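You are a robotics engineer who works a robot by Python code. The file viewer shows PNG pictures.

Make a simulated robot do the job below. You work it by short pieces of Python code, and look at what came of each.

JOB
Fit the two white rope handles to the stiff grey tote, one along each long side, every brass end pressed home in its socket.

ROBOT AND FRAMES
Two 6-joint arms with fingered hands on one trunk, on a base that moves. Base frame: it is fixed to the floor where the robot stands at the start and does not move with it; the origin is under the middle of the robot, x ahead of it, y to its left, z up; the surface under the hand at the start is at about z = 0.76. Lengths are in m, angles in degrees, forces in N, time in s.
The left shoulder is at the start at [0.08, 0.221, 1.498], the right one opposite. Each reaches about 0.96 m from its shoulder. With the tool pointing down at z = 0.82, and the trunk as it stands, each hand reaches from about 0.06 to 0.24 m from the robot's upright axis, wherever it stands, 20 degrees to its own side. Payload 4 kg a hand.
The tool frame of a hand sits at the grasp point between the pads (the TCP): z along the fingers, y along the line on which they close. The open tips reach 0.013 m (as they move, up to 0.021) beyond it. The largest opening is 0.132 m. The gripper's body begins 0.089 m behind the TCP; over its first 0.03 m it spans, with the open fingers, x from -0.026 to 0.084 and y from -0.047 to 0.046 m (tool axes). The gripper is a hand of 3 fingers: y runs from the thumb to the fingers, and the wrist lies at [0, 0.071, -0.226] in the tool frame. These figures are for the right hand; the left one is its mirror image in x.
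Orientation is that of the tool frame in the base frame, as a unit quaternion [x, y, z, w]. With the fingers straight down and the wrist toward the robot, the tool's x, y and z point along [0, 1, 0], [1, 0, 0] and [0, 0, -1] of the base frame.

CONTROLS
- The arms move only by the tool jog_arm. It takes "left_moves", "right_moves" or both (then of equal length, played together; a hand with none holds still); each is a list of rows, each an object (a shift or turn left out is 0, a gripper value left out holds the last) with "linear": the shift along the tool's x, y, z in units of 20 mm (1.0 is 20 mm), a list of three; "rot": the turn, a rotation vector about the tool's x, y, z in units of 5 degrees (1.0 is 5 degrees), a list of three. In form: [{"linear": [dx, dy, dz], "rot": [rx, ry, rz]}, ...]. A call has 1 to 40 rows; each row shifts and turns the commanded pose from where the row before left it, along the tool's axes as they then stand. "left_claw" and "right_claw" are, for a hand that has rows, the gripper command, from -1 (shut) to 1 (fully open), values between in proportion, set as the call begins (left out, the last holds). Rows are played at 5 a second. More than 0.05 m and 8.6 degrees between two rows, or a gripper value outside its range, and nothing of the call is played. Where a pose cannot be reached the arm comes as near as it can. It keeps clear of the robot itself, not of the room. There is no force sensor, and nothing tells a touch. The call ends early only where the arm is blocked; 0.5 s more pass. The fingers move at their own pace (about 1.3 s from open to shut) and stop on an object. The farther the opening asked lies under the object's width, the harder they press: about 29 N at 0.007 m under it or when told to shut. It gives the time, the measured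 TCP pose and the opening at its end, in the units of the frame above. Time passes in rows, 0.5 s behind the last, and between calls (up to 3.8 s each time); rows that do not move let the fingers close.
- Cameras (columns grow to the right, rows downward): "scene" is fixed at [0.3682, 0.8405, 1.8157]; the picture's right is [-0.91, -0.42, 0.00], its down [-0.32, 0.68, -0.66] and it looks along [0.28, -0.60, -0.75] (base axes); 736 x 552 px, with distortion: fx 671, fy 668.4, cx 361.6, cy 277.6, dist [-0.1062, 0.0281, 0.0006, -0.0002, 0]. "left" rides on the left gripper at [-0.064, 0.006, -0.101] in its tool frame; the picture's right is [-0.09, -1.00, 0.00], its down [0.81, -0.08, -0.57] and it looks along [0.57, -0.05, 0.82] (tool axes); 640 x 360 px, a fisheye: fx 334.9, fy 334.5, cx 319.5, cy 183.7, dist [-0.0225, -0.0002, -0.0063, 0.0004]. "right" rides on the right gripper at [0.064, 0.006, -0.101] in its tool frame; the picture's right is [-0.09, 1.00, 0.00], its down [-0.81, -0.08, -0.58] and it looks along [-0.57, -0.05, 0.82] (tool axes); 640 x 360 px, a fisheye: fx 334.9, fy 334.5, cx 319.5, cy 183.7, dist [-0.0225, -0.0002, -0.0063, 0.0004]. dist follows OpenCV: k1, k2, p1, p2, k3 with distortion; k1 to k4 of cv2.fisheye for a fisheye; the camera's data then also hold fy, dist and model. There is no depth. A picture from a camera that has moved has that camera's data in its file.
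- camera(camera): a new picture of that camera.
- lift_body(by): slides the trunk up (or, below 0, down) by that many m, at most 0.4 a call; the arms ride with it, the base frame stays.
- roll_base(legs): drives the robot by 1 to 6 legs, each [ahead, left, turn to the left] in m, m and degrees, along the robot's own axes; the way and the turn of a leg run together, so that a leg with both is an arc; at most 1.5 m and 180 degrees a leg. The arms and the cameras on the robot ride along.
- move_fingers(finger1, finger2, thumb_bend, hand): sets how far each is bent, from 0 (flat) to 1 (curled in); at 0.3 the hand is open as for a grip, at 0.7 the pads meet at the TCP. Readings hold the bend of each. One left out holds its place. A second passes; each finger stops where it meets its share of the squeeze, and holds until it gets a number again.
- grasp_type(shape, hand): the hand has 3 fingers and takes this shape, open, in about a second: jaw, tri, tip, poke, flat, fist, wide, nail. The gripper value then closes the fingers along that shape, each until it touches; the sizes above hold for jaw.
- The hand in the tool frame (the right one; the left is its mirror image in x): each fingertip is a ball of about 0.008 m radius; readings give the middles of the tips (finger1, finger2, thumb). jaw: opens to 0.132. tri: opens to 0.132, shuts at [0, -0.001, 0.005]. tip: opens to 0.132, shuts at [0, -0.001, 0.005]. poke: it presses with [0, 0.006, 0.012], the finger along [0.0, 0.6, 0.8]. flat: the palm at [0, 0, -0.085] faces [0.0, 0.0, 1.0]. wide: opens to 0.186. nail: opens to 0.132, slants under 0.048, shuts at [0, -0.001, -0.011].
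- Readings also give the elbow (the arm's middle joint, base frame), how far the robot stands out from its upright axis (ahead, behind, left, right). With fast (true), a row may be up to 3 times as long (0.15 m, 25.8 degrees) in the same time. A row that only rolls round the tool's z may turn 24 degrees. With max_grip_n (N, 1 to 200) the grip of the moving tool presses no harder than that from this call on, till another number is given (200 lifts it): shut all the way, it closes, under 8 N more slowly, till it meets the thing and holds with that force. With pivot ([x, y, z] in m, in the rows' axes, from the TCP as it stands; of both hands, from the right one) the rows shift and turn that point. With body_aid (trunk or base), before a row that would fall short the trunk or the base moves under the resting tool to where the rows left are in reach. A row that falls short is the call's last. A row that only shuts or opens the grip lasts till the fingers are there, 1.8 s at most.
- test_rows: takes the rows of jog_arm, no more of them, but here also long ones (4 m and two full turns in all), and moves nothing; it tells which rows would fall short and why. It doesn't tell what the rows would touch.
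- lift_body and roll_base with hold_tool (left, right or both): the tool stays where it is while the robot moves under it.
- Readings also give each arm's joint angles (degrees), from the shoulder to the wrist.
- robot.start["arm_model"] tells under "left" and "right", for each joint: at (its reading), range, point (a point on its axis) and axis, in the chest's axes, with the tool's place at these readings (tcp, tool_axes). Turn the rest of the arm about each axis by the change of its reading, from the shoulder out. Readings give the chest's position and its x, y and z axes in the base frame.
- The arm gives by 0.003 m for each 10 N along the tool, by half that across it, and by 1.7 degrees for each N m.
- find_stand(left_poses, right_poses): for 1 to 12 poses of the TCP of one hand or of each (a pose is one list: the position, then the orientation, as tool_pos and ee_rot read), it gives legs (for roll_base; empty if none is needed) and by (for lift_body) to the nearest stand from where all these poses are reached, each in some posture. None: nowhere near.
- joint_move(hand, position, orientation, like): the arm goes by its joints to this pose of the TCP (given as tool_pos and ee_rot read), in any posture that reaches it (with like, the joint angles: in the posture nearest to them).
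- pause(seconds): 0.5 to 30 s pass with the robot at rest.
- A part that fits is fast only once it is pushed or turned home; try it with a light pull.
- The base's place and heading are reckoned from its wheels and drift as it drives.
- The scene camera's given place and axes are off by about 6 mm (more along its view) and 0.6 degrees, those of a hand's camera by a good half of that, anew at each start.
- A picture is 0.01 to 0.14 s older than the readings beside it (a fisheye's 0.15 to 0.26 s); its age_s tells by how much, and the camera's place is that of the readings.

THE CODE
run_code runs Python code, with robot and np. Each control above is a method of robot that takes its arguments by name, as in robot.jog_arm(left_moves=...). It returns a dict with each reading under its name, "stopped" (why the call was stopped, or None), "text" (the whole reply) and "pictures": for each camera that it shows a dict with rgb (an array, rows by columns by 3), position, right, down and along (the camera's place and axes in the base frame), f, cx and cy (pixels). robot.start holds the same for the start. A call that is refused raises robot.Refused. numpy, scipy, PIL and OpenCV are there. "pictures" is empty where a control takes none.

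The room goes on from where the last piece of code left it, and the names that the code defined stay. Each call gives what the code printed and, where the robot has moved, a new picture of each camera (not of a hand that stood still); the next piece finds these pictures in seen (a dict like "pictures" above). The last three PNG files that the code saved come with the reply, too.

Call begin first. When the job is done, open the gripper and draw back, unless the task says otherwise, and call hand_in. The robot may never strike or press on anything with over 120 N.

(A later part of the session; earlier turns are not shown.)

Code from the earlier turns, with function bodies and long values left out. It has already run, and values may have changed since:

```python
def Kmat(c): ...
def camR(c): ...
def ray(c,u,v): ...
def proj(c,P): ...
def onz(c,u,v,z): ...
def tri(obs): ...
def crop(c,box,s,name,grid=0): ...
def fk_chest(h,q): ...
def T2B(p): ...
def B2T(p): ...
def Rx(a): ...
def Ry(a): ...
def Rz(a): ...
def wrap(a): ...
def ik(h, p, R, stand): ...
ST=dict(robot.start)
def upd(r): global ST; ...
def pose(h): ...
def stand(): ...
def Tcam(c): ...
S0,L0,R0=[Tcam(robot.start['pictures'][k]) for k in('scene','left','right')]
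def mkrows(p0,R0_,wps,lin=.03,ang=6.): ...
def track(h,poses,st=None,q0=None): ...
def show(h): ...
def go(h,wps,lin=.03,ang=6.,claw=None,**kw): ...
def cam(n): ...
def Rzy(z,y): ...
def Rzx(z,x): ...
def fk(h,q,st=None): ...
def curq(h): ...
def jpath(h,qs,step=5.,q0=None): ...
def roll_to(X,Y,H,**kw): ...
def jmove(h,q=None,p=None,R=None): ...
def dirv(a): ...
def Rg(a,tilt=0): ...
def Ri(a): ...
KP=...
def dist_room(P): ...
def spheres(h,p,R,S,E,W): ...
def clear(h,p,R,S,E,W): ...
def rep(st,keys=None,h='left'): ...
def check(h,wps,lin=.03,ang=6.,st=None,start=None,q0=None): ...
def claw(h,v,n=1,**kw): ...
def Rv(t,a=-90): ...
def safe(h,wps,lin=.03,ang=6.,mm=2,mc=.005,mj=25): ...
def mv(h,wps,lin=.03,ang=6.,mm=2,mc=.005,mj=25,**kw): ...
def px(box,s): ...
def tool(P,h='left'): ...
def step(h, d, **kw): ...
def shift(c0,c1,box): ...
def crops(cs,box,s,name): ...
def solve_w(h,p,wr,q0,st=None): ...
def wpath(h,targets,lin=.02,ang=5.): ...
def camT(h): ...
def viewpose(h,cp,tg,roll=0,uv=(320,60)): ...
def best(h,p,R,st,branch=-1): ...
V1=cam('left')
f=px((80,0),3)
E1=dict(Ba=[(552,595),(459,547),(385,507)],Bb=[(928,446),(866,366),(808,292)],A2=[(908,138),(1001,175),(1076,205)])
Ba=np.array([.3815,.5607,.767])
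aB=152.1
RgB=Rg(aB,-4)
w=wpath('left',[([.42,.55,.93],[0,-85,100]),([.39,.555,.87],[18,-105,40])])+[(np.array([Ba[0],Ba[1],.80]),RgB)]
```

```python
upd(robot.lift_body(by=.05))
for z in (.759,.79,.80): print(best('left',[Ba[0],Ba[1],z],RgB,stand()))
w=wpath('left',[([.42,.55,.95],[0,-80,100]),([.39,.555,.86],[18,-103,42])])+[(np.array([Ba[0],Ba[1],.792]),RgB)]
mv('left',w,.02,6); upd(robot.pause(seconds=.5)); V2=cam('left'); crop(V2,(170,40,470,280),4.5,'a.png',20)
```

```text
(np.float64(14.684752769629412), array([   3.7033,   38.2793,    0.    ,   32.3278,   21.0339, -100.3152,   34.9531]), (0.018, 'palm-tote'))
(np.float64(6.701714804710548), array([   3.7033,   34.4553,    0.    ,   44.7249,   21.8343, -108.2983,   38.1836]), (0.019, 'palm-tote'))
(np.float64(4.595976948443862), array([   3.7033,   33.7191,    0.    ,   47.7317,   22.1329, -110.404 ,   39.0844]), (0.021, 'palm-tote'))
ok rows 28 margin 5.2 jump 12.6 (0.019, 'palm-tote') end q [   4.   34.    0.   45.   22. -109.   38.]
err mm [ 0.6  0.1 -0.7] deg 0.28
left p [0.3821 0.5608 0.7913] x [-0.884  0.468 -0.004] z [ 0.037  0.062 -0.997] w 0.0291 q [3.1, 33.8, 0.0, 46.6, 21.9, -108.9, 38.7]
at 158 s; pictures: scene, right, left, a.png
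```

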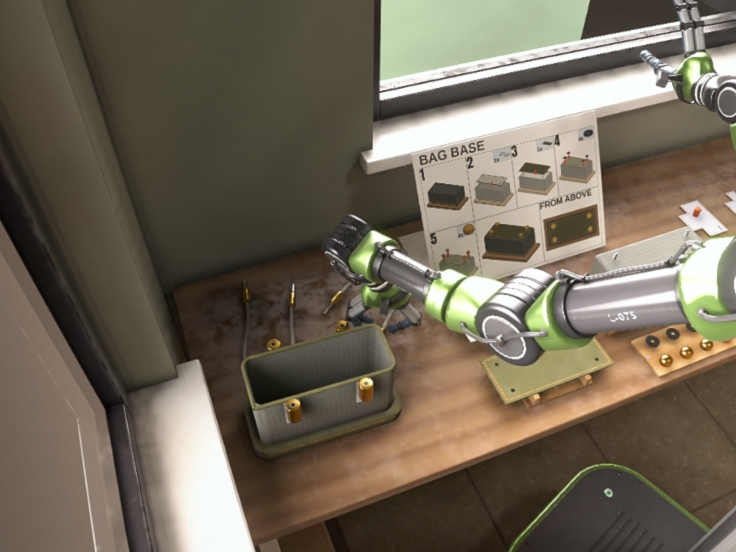

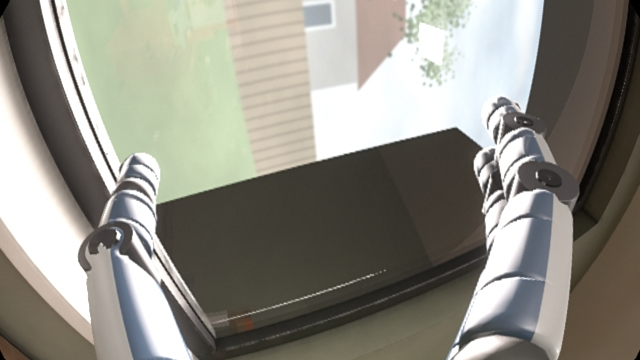

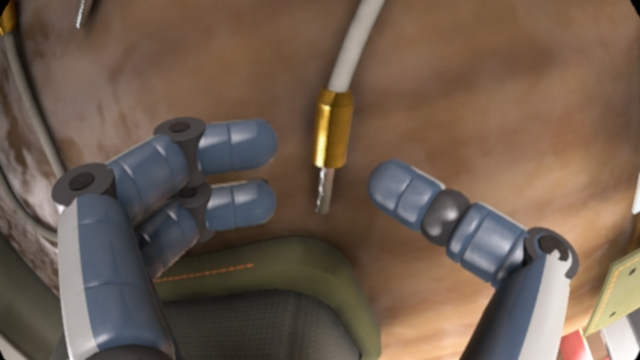

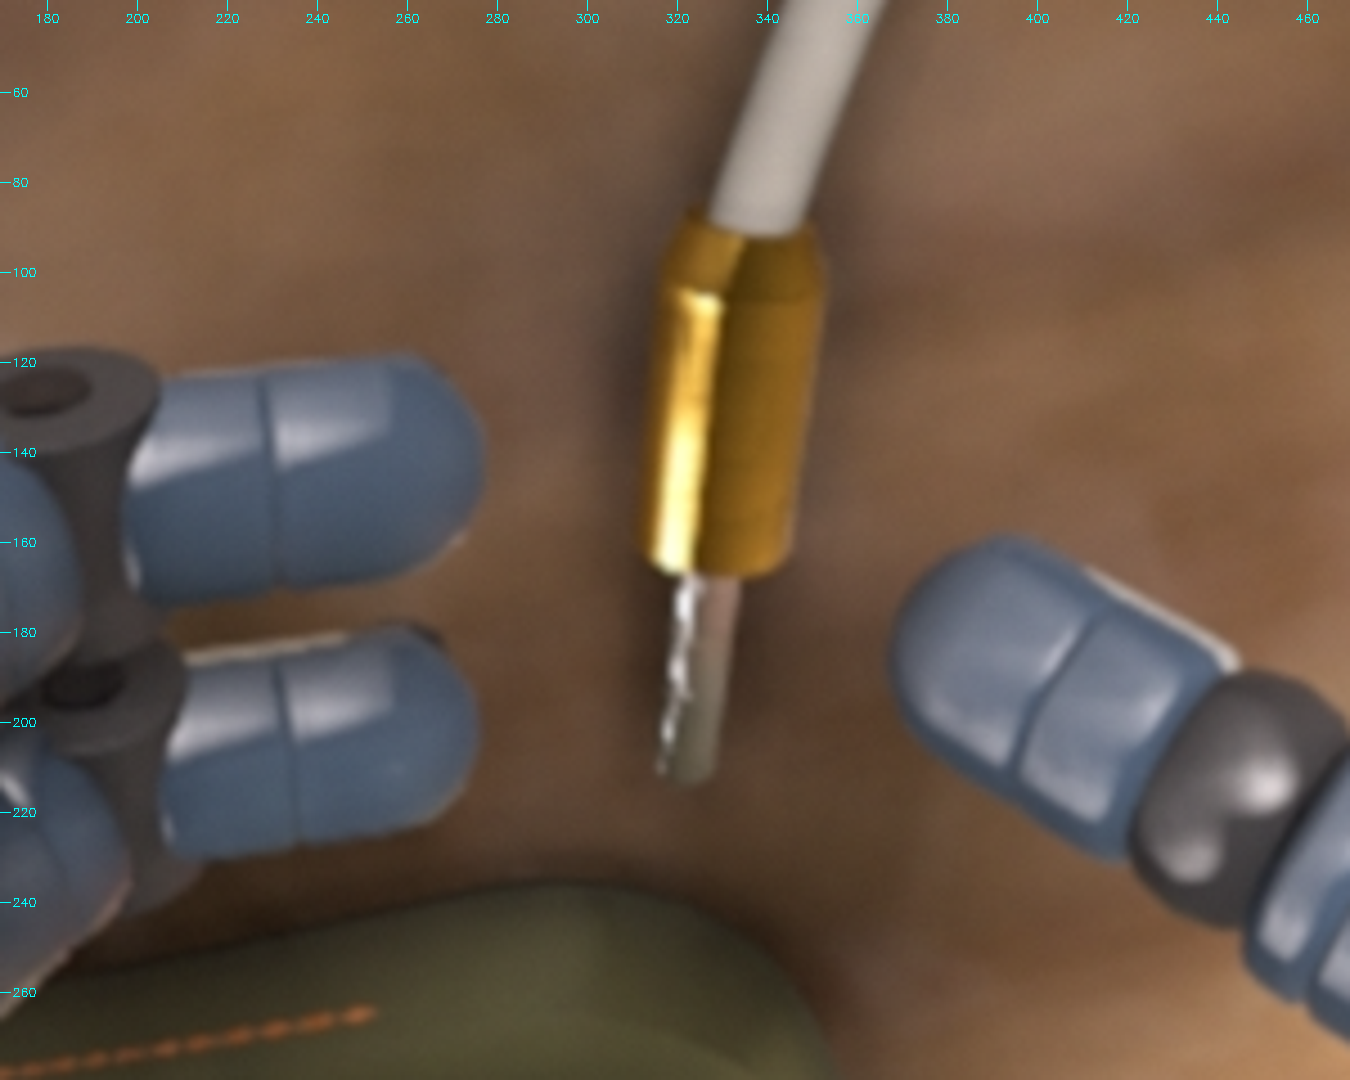

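```python
f3=px((170,40),4.5)
def ferr(c,f,cone,bot,tip,z=.767):
    P=[onz(c,*f(*q),z) for q in (cone,bot,tip)]; d=P[2]-P[0]; a=np.degrees(np.arctan2(d[1],d[0]))
    print('cone,bot,tip',P,'len',np.linalg.norm(P[1]-P[0]),np.linalg.norm(P[2]-P[1]),'az',a); return (P[0]+P[1])/2,a
C,aB=ferr(V2,f3,(744,270),(716,545),(686,772))
print(tool(C))
RgB=Rg(aB,-4); pg=C-RgB@np.array([0,-.001,-.011]); print(pg)
mv('left',[(np.array([pg[0],pg[1],.78]),RgB),(np.array([pg[0],pg[1],.763]),RgB)],lin=.008); upd(robot.pause(seconds=.5)); V3=cam('left'); crop(V3,(170,60,470,300),4.5,'a.png',20)
```

```text
cone,bot,tip [array([0.3967, 0.5492, 0.767 ]), array([0.3717, 0.5618, 0.767 ]), array([0.3468, 0.5751, 0.767 ])] len 0.027994560154440584 0.028183626900504327 az 152.49201312363476
[-3.9338 -5.757  23.6616]
[0.385  0.5571 0.7561]
ok rows 5 margin 8.0 jump 3.5 (0.021, 'palm-tote') end q [   3.   38.    0.   34.   22. -101.   36.]
err mm [-0.7 -0.2 -0.8] deg 0.1
left p [0.3843 0.5568 0.7622] x [-0.886  0.463  0.001] z [ 0.031  0.061 -0.998] w 0.0291 q [2.6, 37.5, 0.0, 35.0, 21.5, -101.5, 36.7]
at 160 s; pictures: scene, left, a.png
```

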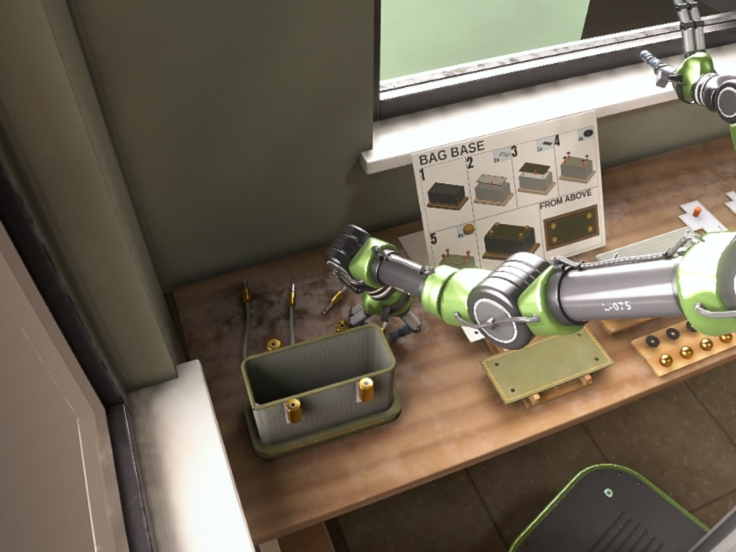

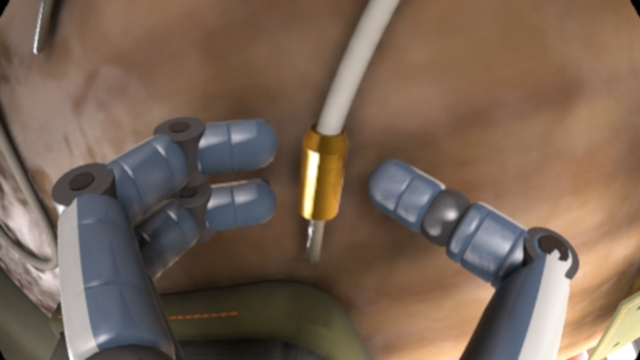

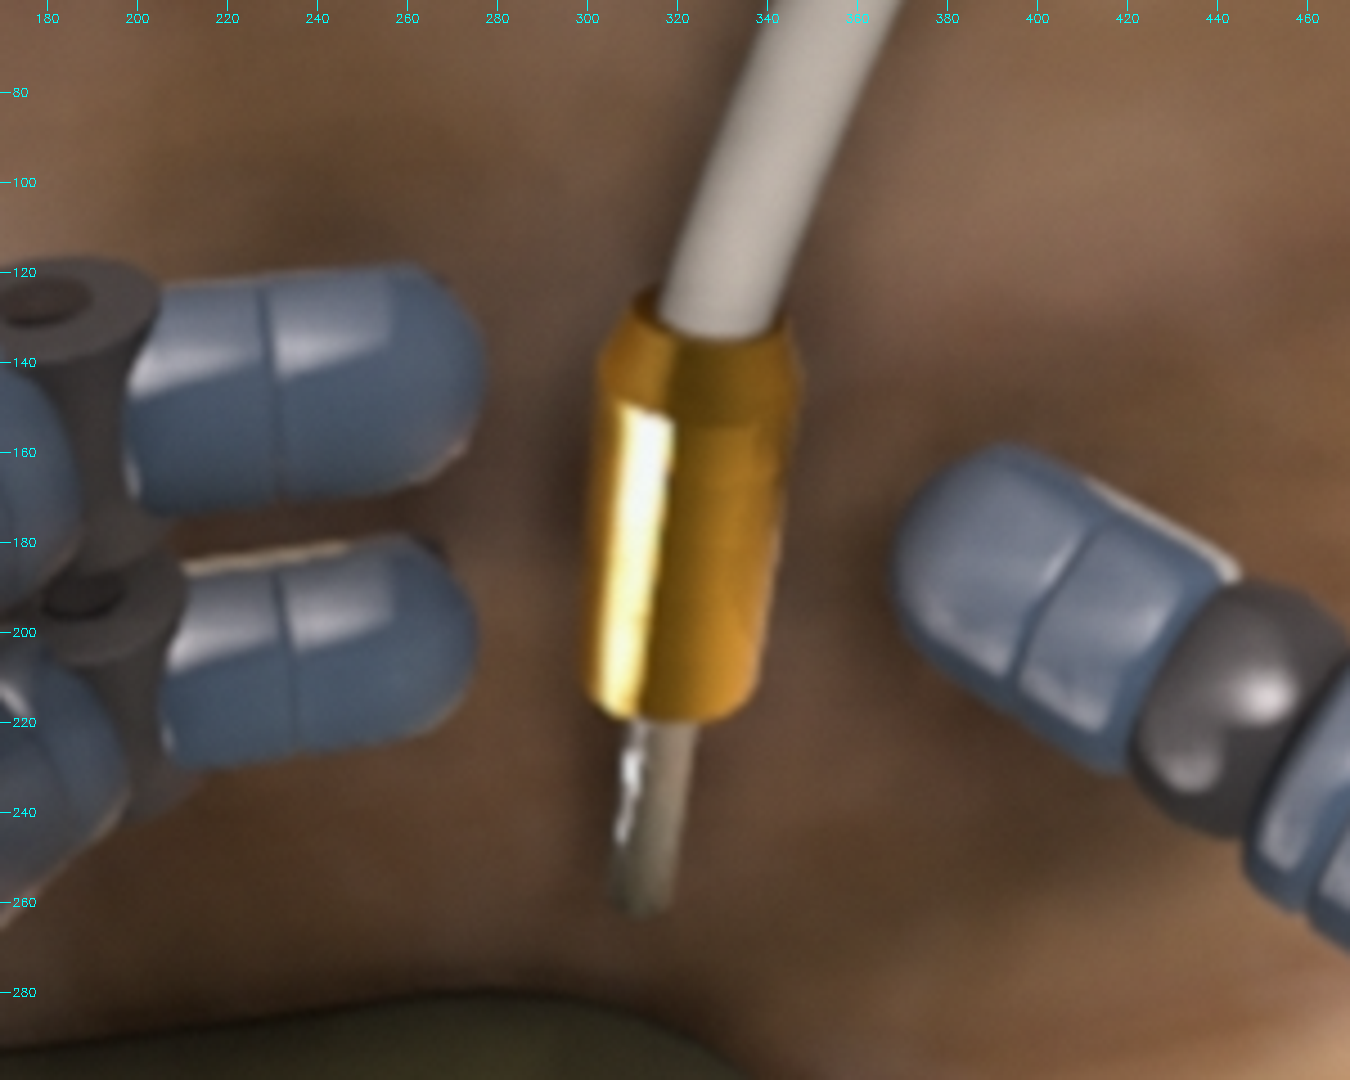

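```python
step('left',dirv(aB)*.004)
def touchdown(h='left',n=6,dz=.0015,box=(295,115,352,230)):
    upd(robot.pause(seconds=.5)); prev=cam(h)
    for i in range(n):
        step(h,[0,0,-dz]); upd(robot.pause(seconds=.5)); c=cam(h); s=shift(prev,c,box); print('   shift',s); prev=c
        if s[1]<.6*dz/.0015: break
    return prev
V4=touchdown(); crop(V4,(170,60,470,300),4.5,'a.png',20)
```

```text
moved [-3.2  2.6  0.6] now [0.3815 0.5595 0.763 ] rot [0. 0. 0.] w 0.0291 [[-0.0112, 0.0225, -0.0107], [0.0115, 0.0233, -0.0115], [0.0, -0.0239, -0.0123]]
moved [-0.8 -1.2 -2.1] now [0.3806 0.5582 0.7609] rot [0. 0. 0.] w 0.0291 [[-0.0112, 0.0225, -0.0107], [0.0115, 0.0233, -0.0115], [0.0, -0.0239, -0.0123]]
   shift [-1.05  1.22  0.98]
moved [ 0.7  0.1 -0.8] now [0.3814 0.5584 0.7602] rot [0. 0. 0.] w 0.0292 [[-0.0112, 0.0225, -0.0107], [0.0115, 0.0233, -0.0115], [0.0, -0.0239, -0.0123]]
   shift [-1.3   2.07  0.99]
moved [-1.3  0.4 -0.9] now [0.38   0.5588 0.7592] rot [0. 0. 0.] w 0.0306 [[-0.0112, 0.0225, -0.0107], [0.0115, 0.0233, -0.0115], [0.0003, -0.0236, -0.0133]]
   shift [-0.16  1.61  0.99]
moved [0.1 0.1 0. ] now [0.3795 0.5594 0.7603] rot [0. 0. 0.] w 0.0292 [[-0.0112, 0.0225, -0.0107], [0.0115, 0.0233, -0.0115], [-0.0005, -0.0239, -0.0119]]
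   shift [ 0.87 -0.73  0.99]
at 166 s; pictures: scene, left, a.png
```

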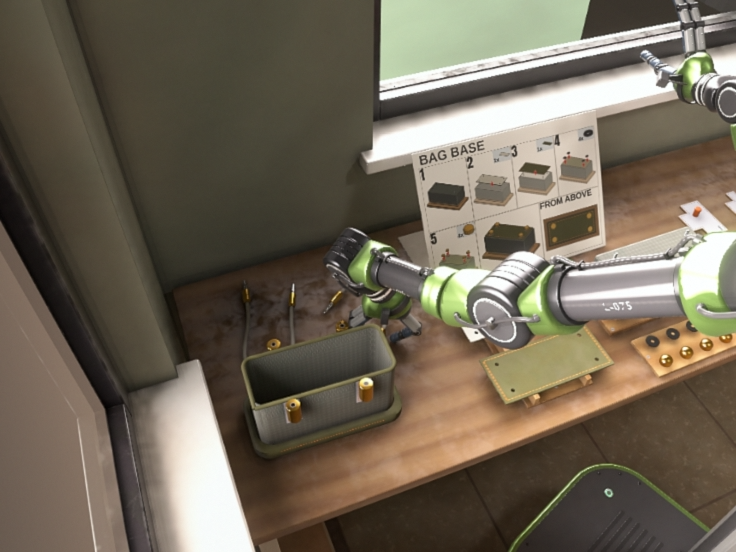

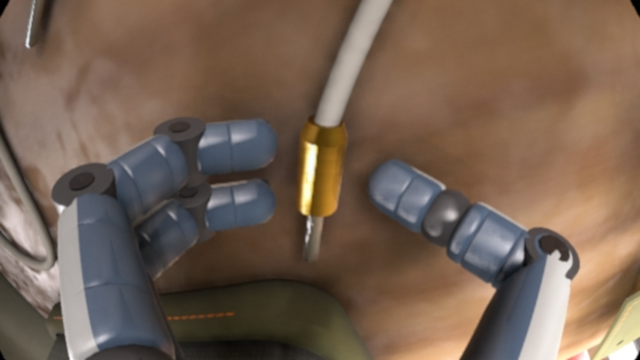

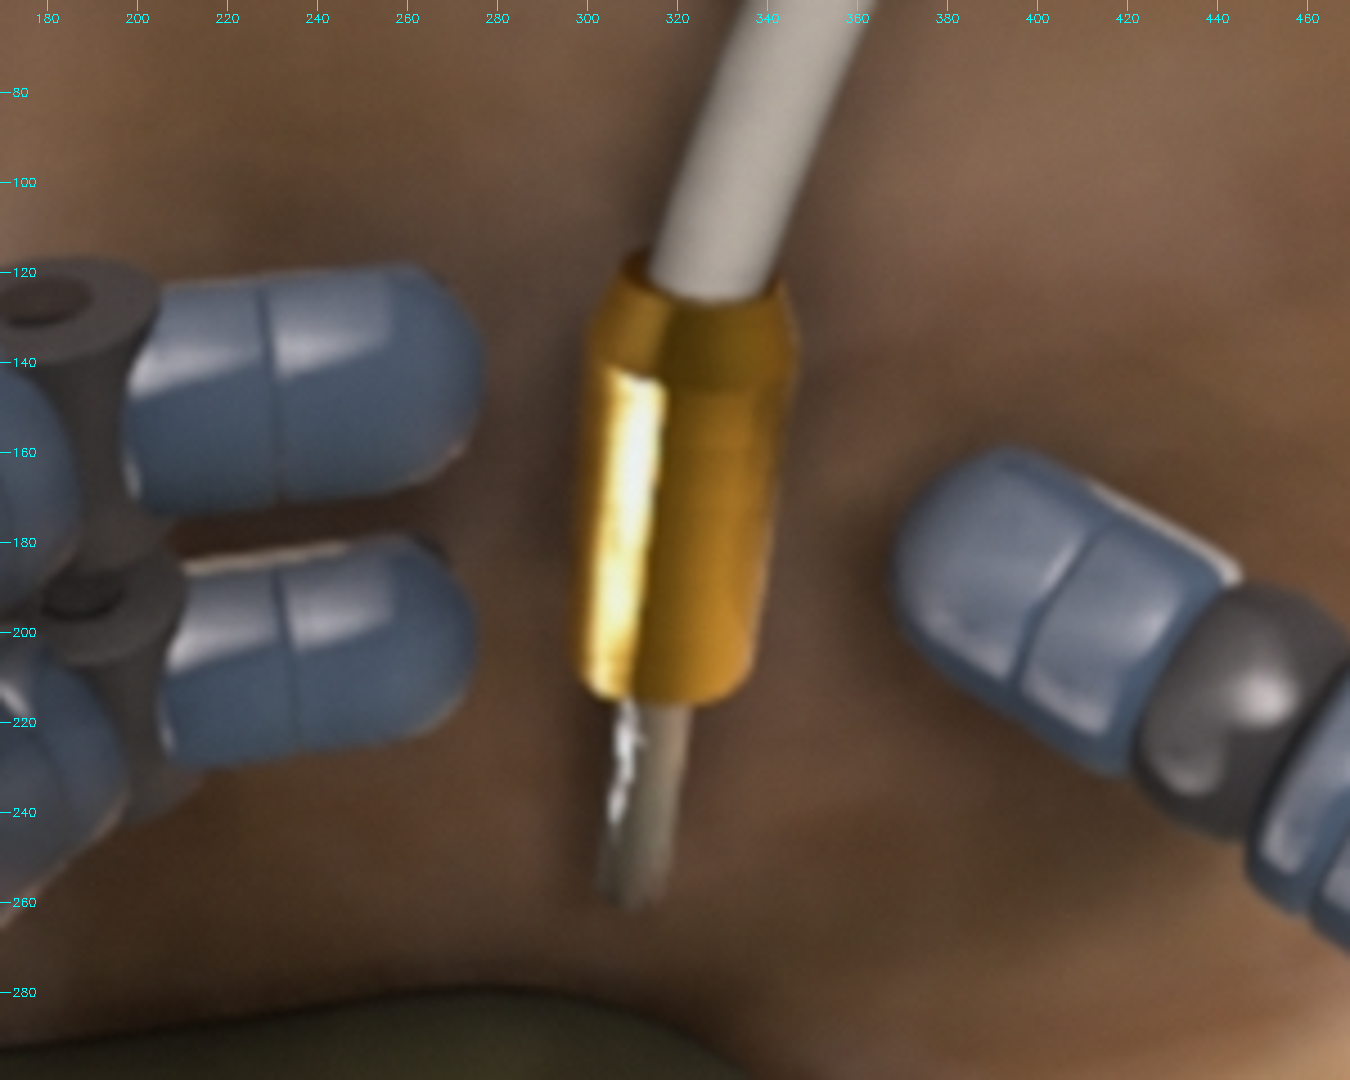

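```python
claw('left',-1,max_grip_n=5); upd(robot.pause(seconds=.5)); Va=cam('left'); show('left')
step('left',[0,0,-.002]); upd(robot.pause(seconds=.5)); Vb=cam('left')
step('left',[0,0,.016],lin=.008); upd(robot.pause(seconds=.5)); Vc=cam('left'); print(ST['left_grip_width'],ST['left_fingertips'])
crops([Va,Vb,Vc],(260,90,390,290),4,'a.png')
```

```text
-1 w 0.0127 [[-0.012, 0.0128, -0.0108], [0.0123, 0.0134, -0.01], [-0.0004, -0.015, -0.0136]] [0.72, 0.72, 0.52]
left p [0.3811 0.5579 0.7577] x [-0.888  0.461  0.   ] z [ 0.033  0.064 -0.997] w 0.0121 q [2.9, 37.7, 0.0, 33.7, 21.4, -100.6, 36.0]
moved [-0.1 -0.2 -0.4] now [0.3811 0.5577 0.7573] rot [0. 0. 0.] w 0.0123 [[-0.012, 0.0128, -0.0108], [0.0123, 0.0134, -0.01], [0.0003, -0.0139, -0.0139]]
moved [-0.8  1.4 13.9] now [0.3803 0.5591 0.7712] rot [0.23 0.12 0.  ] w 0.0115 [[-0.012, 0.0128, -0.0108], [0.0123, 0.0134, -0.01], [0.0002, -0.0153, -0.013]]
0.0115 [[-0.012, 0.0128, -0.0108], [0.0123, 0.0134, -0.01], [0.0002, -0.0153, -0.013]]
at 171 s; pictures: scene, left, a.png
```

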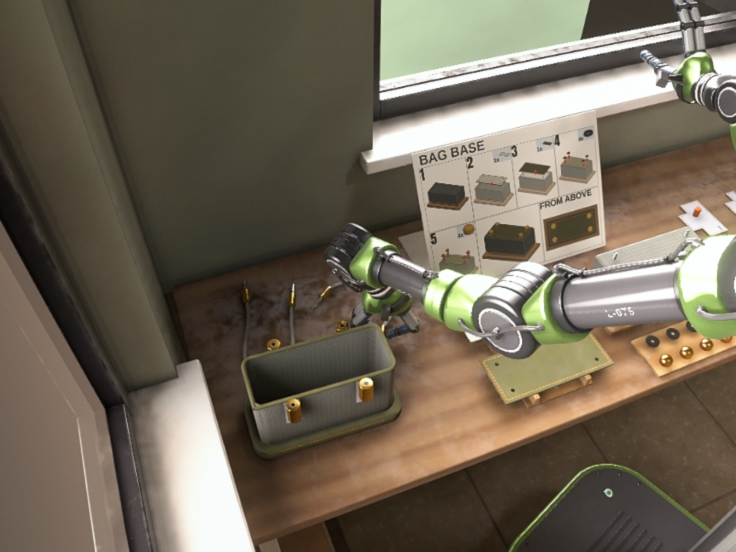

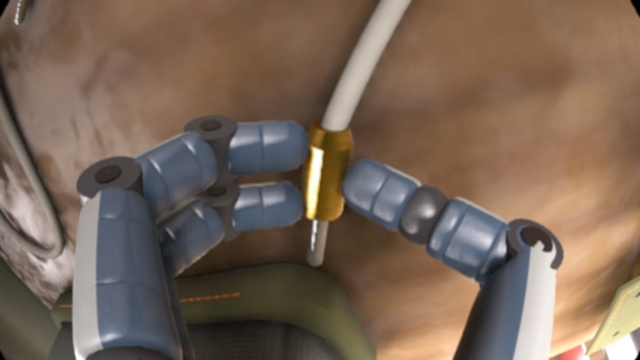

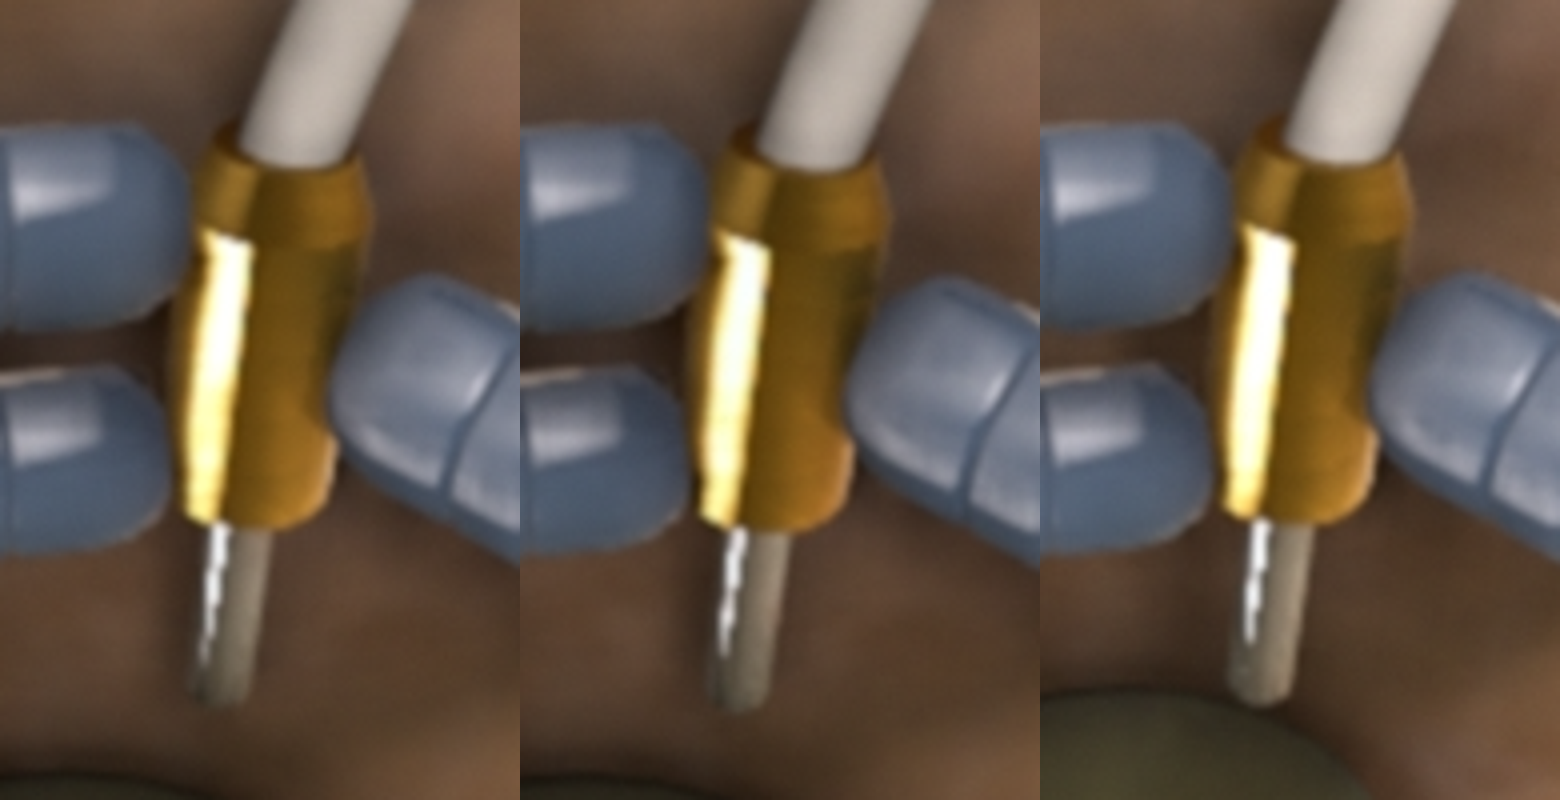

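```python
print(best('left',[.19,.655,.975],Ri(15),stand()))
w=wpath('left',[([.385,.53,.80],[25,-100,36]),([.30,.505,.83],[35,-95,25]),([.19,.51,.87],[55,-85,10]),([.16,.57,.96],[80,-75,-5])])+[(np.array([.185,.65,.975]),Ri(15))]
for p,R in w[::3]+[w[-1]]: print(p,'pin',np.round(R[:,0],2),'z',np.round(R[:,2],2),'tip',np.round(p+R@[.044,0,-.01],3))
safe('left',w,.02,5)
```

```text
(np.float64(11.773820130793453), array([  56.325 ,  -10.6462,    0.    ,   97.3759,   89.2306, -103.2262,   -3.3592]), (0.117, 'palm-tote'))
[0.3821 0.5495 0.7808] pin [-0.89  0.46  0.06] z [-0.06 -0.   -1.  ] tip [0.344 0.57  0.793]
[0.368 0.525 0.806] pin [-0.9   0.44  0.07] z [-0.14 -0.13 -0.98] tip [0.33  0.546 0.819]
[0.317 0.51  0.824] pin [-0.94  0.35  0.04] z [-0.16 -0.32 -0.93] tip [0.277 0.529 0.835]
[0.2633 0.5067 0.8433] pin [-0.99  0.11 -0.01] z [-0.05 -0.49 -0.87] tip [0.22  0.516 0.852]
[0.2083 0.5092 0.8633] pin [-0.97 -0.24 -0.  ] z [ 0.15 -0.58 -0.8 ] tip [0.164 0.504 0.871]
[0.18 0.53 0.9 ] pin [-0.81 -0.59  0.  ] z [ 0.37 -0.51 -0.78] tip [0.141 0.509 0.908]
[0.165 0.56  0.945] pin [-0.58 -0.81 -0.01] z [ 0.49 -0.34 -0.8 ] tip [0.134 0.528 0.952]
[0.185 0.65  0.975] pin [ 0.  0. -1.] z [0.97 0.26 0.  ] tip [0.175 0.647 0.931]
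UNREACHABLE
at 171 s; pictures: none, as the robot has not moved
```

```python
def Rh(az,pitch,roll):  # z toward azimuth az, pitched down by pitch; roll 0: pin to the left, 90: pin down
    return Rg(az+90,-(90-pitch))@Rz(-roll)
print(Rh(25,0,90)-Ri(25))
w1=[(np.array([.385,.535,.80]),Rg(150,-12)),(np.array([.34,.52,.85]),Rh(45,50,0))]
safe('left',w1,.015,5)
st2=(-.245,.11,21.7,stand()[3]); p2=w1[-1][0]+[st2[0]-stand()[0],st2[1]-stand()[1],0]
w2=[(np.array([.175,.54,.91]),Rh(35,25,30)),(np.array([.17,.60,.97]),Rh(25,5,70)),(np.array([.19,.655,.98]),Ri(20))]
check('left',w2,.015,5,st=st2,start=(p2,w1[-1][1]),q0=best('left',p2,w1[-1][1],st2)[1]);
```

```text
[[-0.  0.  0.]
 [-0.  0. -0.]
 [ 0.  0. -0.]]
ok rows 10 margin 5.5 jump 7.7 (0.026, 'palm-tote') end q [  -8.    2.    0.   99.    0. -102.   32.]
left 22 rows; unreach 0 min margin 16.2 max jump 6.4 end q [ 34.  -2.   0.  90.  91. -76.  -2.] clear (0.099, 'palm-plates')
at 171 s; pictures: none, as the robot has not moved
```

```python
claw('left',-1,max_grip_n=7)
mv('left',w1,.015,5); Vd=cam('left')
roll_to(-.245,.11,stand()[2]); Ve=cam('left'); print(ST['left_grip_width'],ST['left_fingertips'])
crops([Vc,Vd,Ve],(260,90,390,290),4,'a.png')
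```

```text
-1 w 0.0108 [[-0.012, 0.0128, -0.0108], [0.0123, 0.0134, -0.01], [0.0002, -0.0155, -0.012]] [0.72, 0.72, 0.53]
ok rows 10 margin 5.5 jump 7.7 (0.026, 'palm-tote') end q [  -8.    2.    0.   99.    0. -102.   32.]
err mm [-0.8 -0.3  0.3] deg 0.25
left p [0.3392 0.5197 0.8503] x [-0.707  0.707  0.004] z [ 0.452  0.456 -0.767] w 0.0109 q [-9.2, 2.6, 0.0, 99.5, -0.2, -102.2, 32.1]
[-0.245  0.112 21.8    1.406]
0.0109 [[-0.012, 0.0128, -0.0108], [0.0123, 0.0134, -0.01], [-0.0001, -0.0147, -0.0127]]
at 176 s; pictures: scene, right, left, a.png
```

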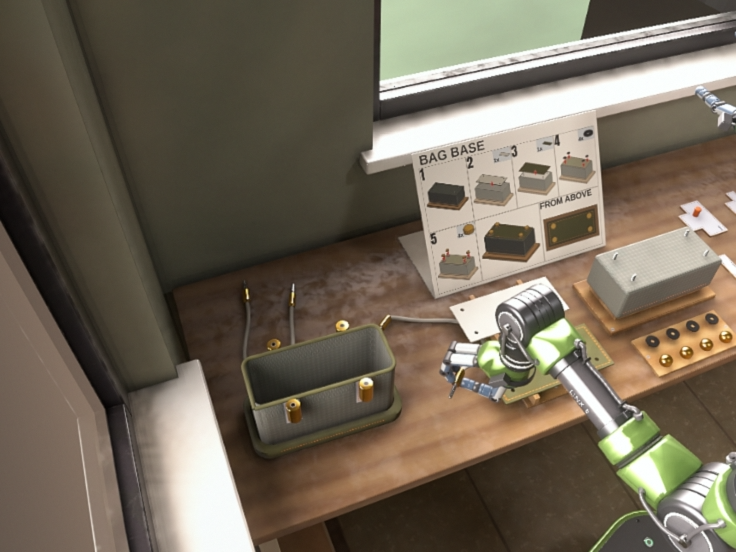

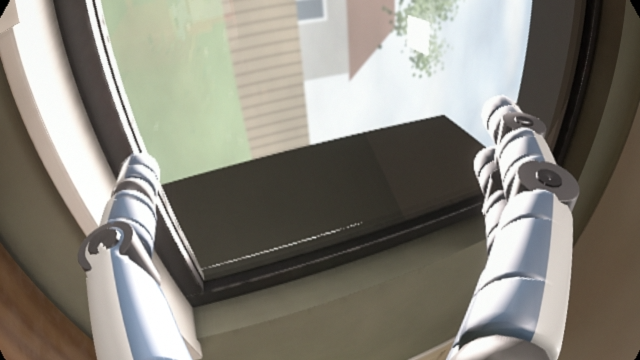

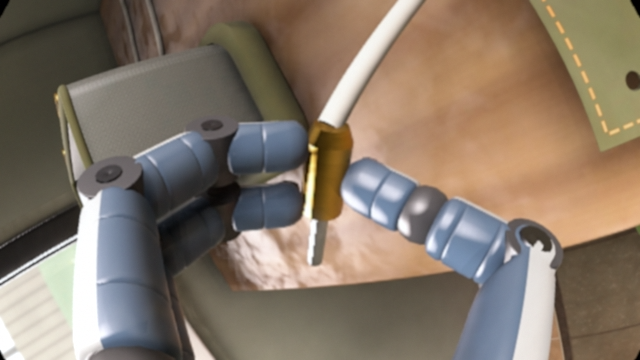

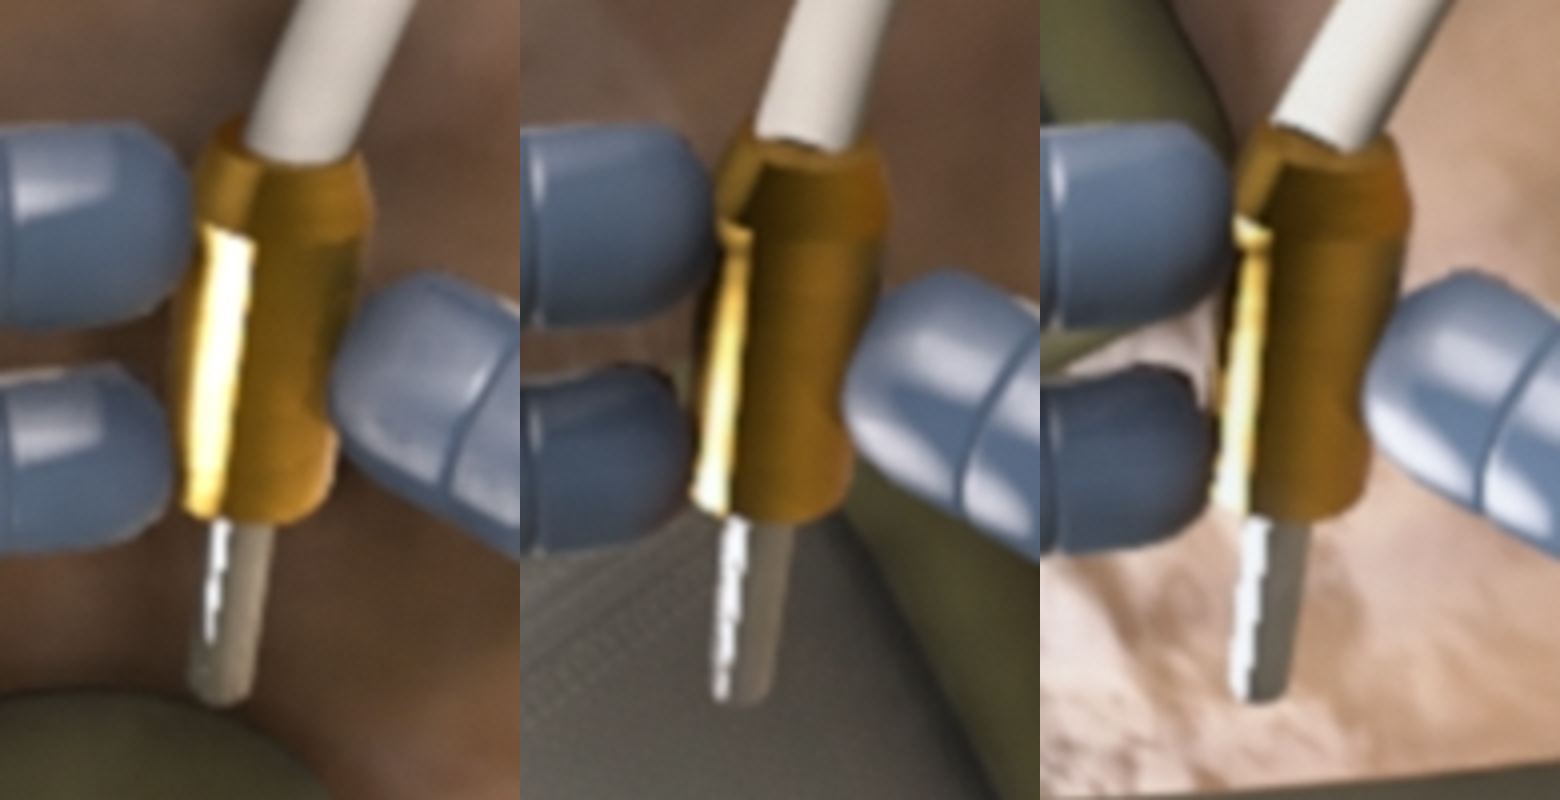

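```python
Sc=Tcam(seen['scene']); crops([S0,Sc],(370,270,540,420),4.5,'a.png')
```

```text
at 176 s; pictures: a.png
```

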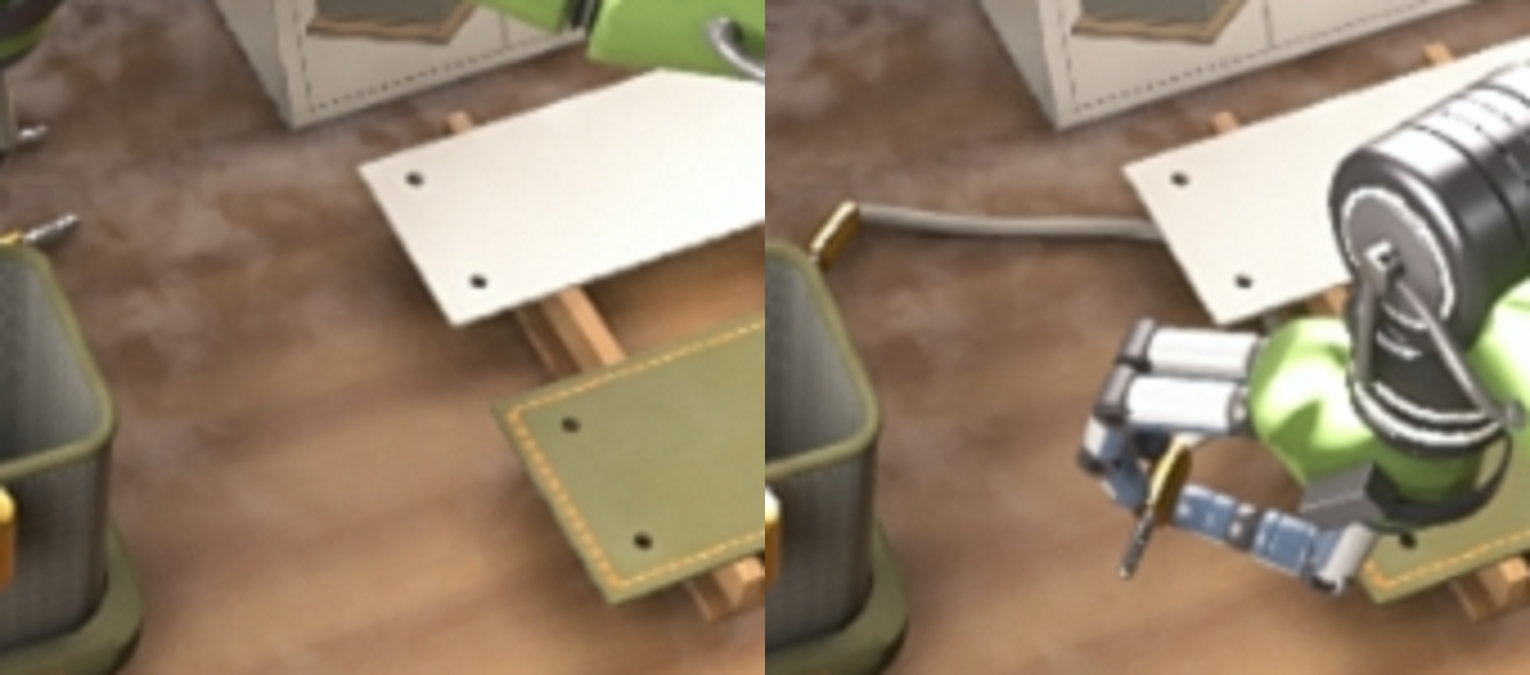

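```python
mv('left',[(np.array([.16,.55,.84]),Rh(40,45,0)),(np.array([.125,.61,.84]),Rh(35,35,10))],.012,4); Sc=cam('scene'); crops([S0,Sc],(350,270,520,440),4.5,'a.png')
```

```text
ok rows 12 margin 13.8 jump 2.7 (0.09, 'cam-plates') end q [ 15. -10.   0. 106.   7. -81.   5.]
err mm [-0.5  1.4  1. ] deg 0.25
left p [0.1245 0.6114 0.841 ] x [-0.649  0.747 -0.14 ] z [ 0.668  0.473 -0.574] w 0.011 q [15.2, -9.9, 0.0, 105.6, 7.0, -80.4, 4.5]
at 179 s; pictures: scene, left, a.png
```

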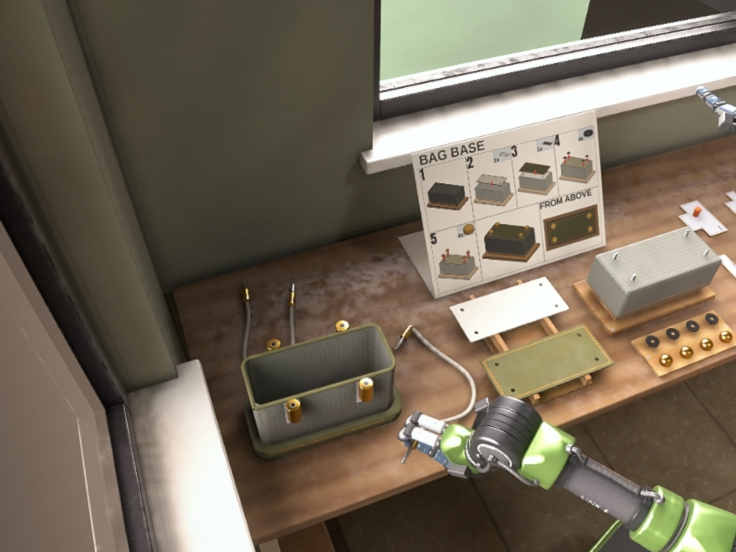

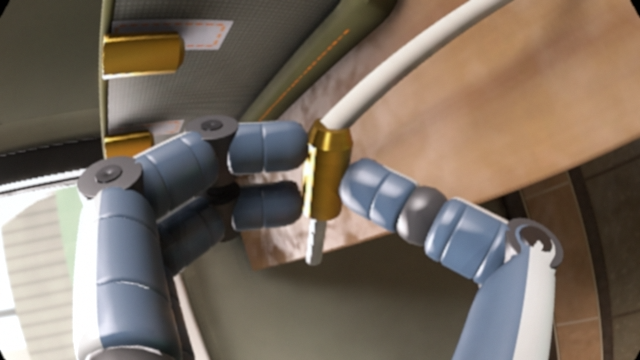

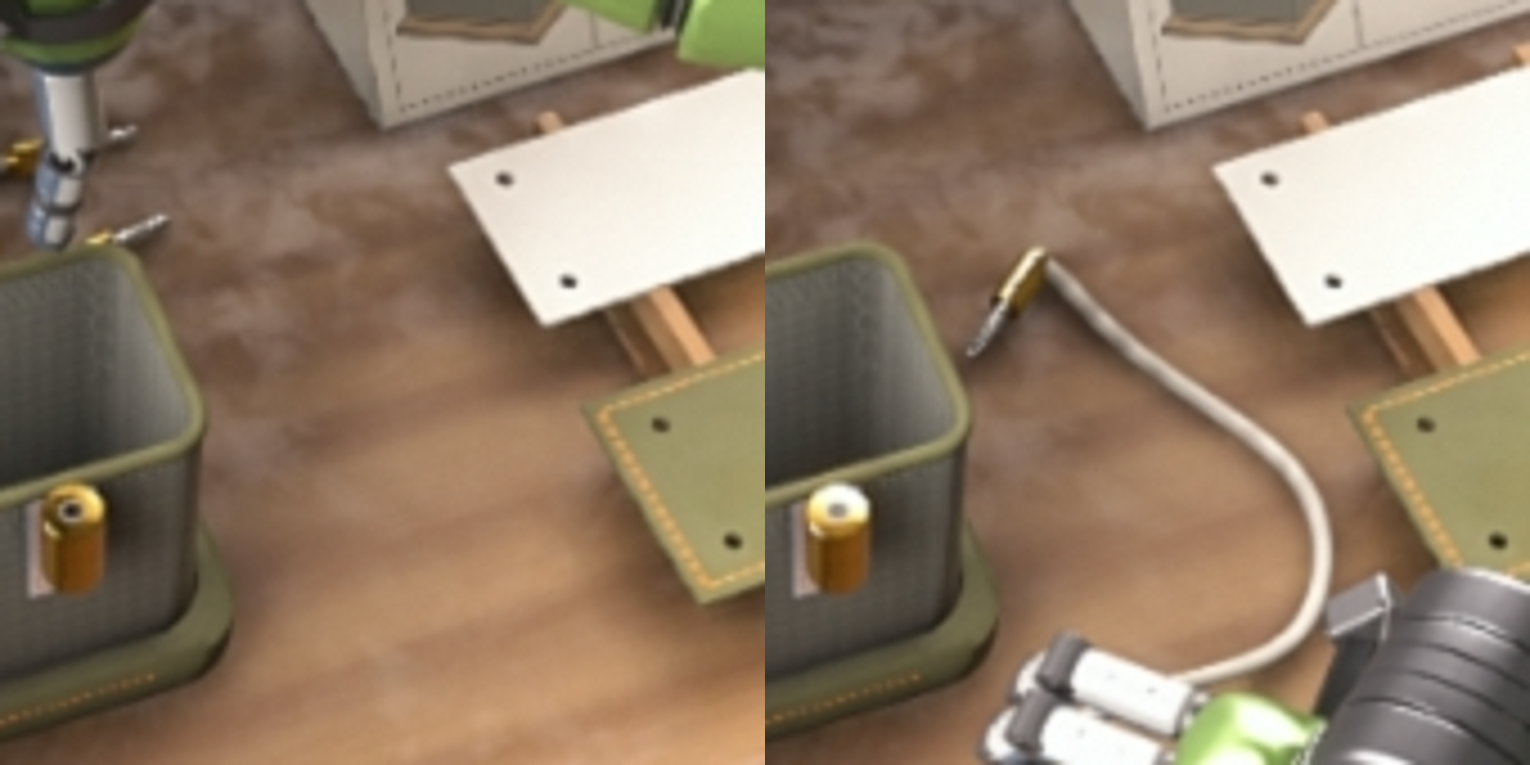

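```python
mv('left',[(np.array([.125,.62,.90]),Rh(30,20,40)),(np.array([.15,.64,.965]),Rh(25,5,75)),(np.array([.175,.648,.975]),Ri(20))],.015,5); upd(robot.pause(seconds=.5)); W1=cam('left'); crop(W1,(200,100,440,360),4.5,'a.png',20); print(ST['left_fingertips'])
```

```text
ok rows 19 margin 35.7 jump 5.0 (0.116, 'cam-tote') end q [ 35.  -5.   0.  91.  91. -77.  -3.]
err mm [ 0.8 -1.2  0.8] deg 0.19
left p [0.1758 0.6468 0.9758] x [ 0.001  0.001 -1.   ] z [0.941 0.339 0.001] w 0.011 q [34.5, -4.4, 0.0, 91.6, 90.7, -76.7, -3.0]
[[-0.012, 0.0128, -0.0108], [0.0123, 0.0134, -0.01], [-0.0002, -0.0136, -0.0123]]
at 184 s; pictures: scene, left, a.png
```

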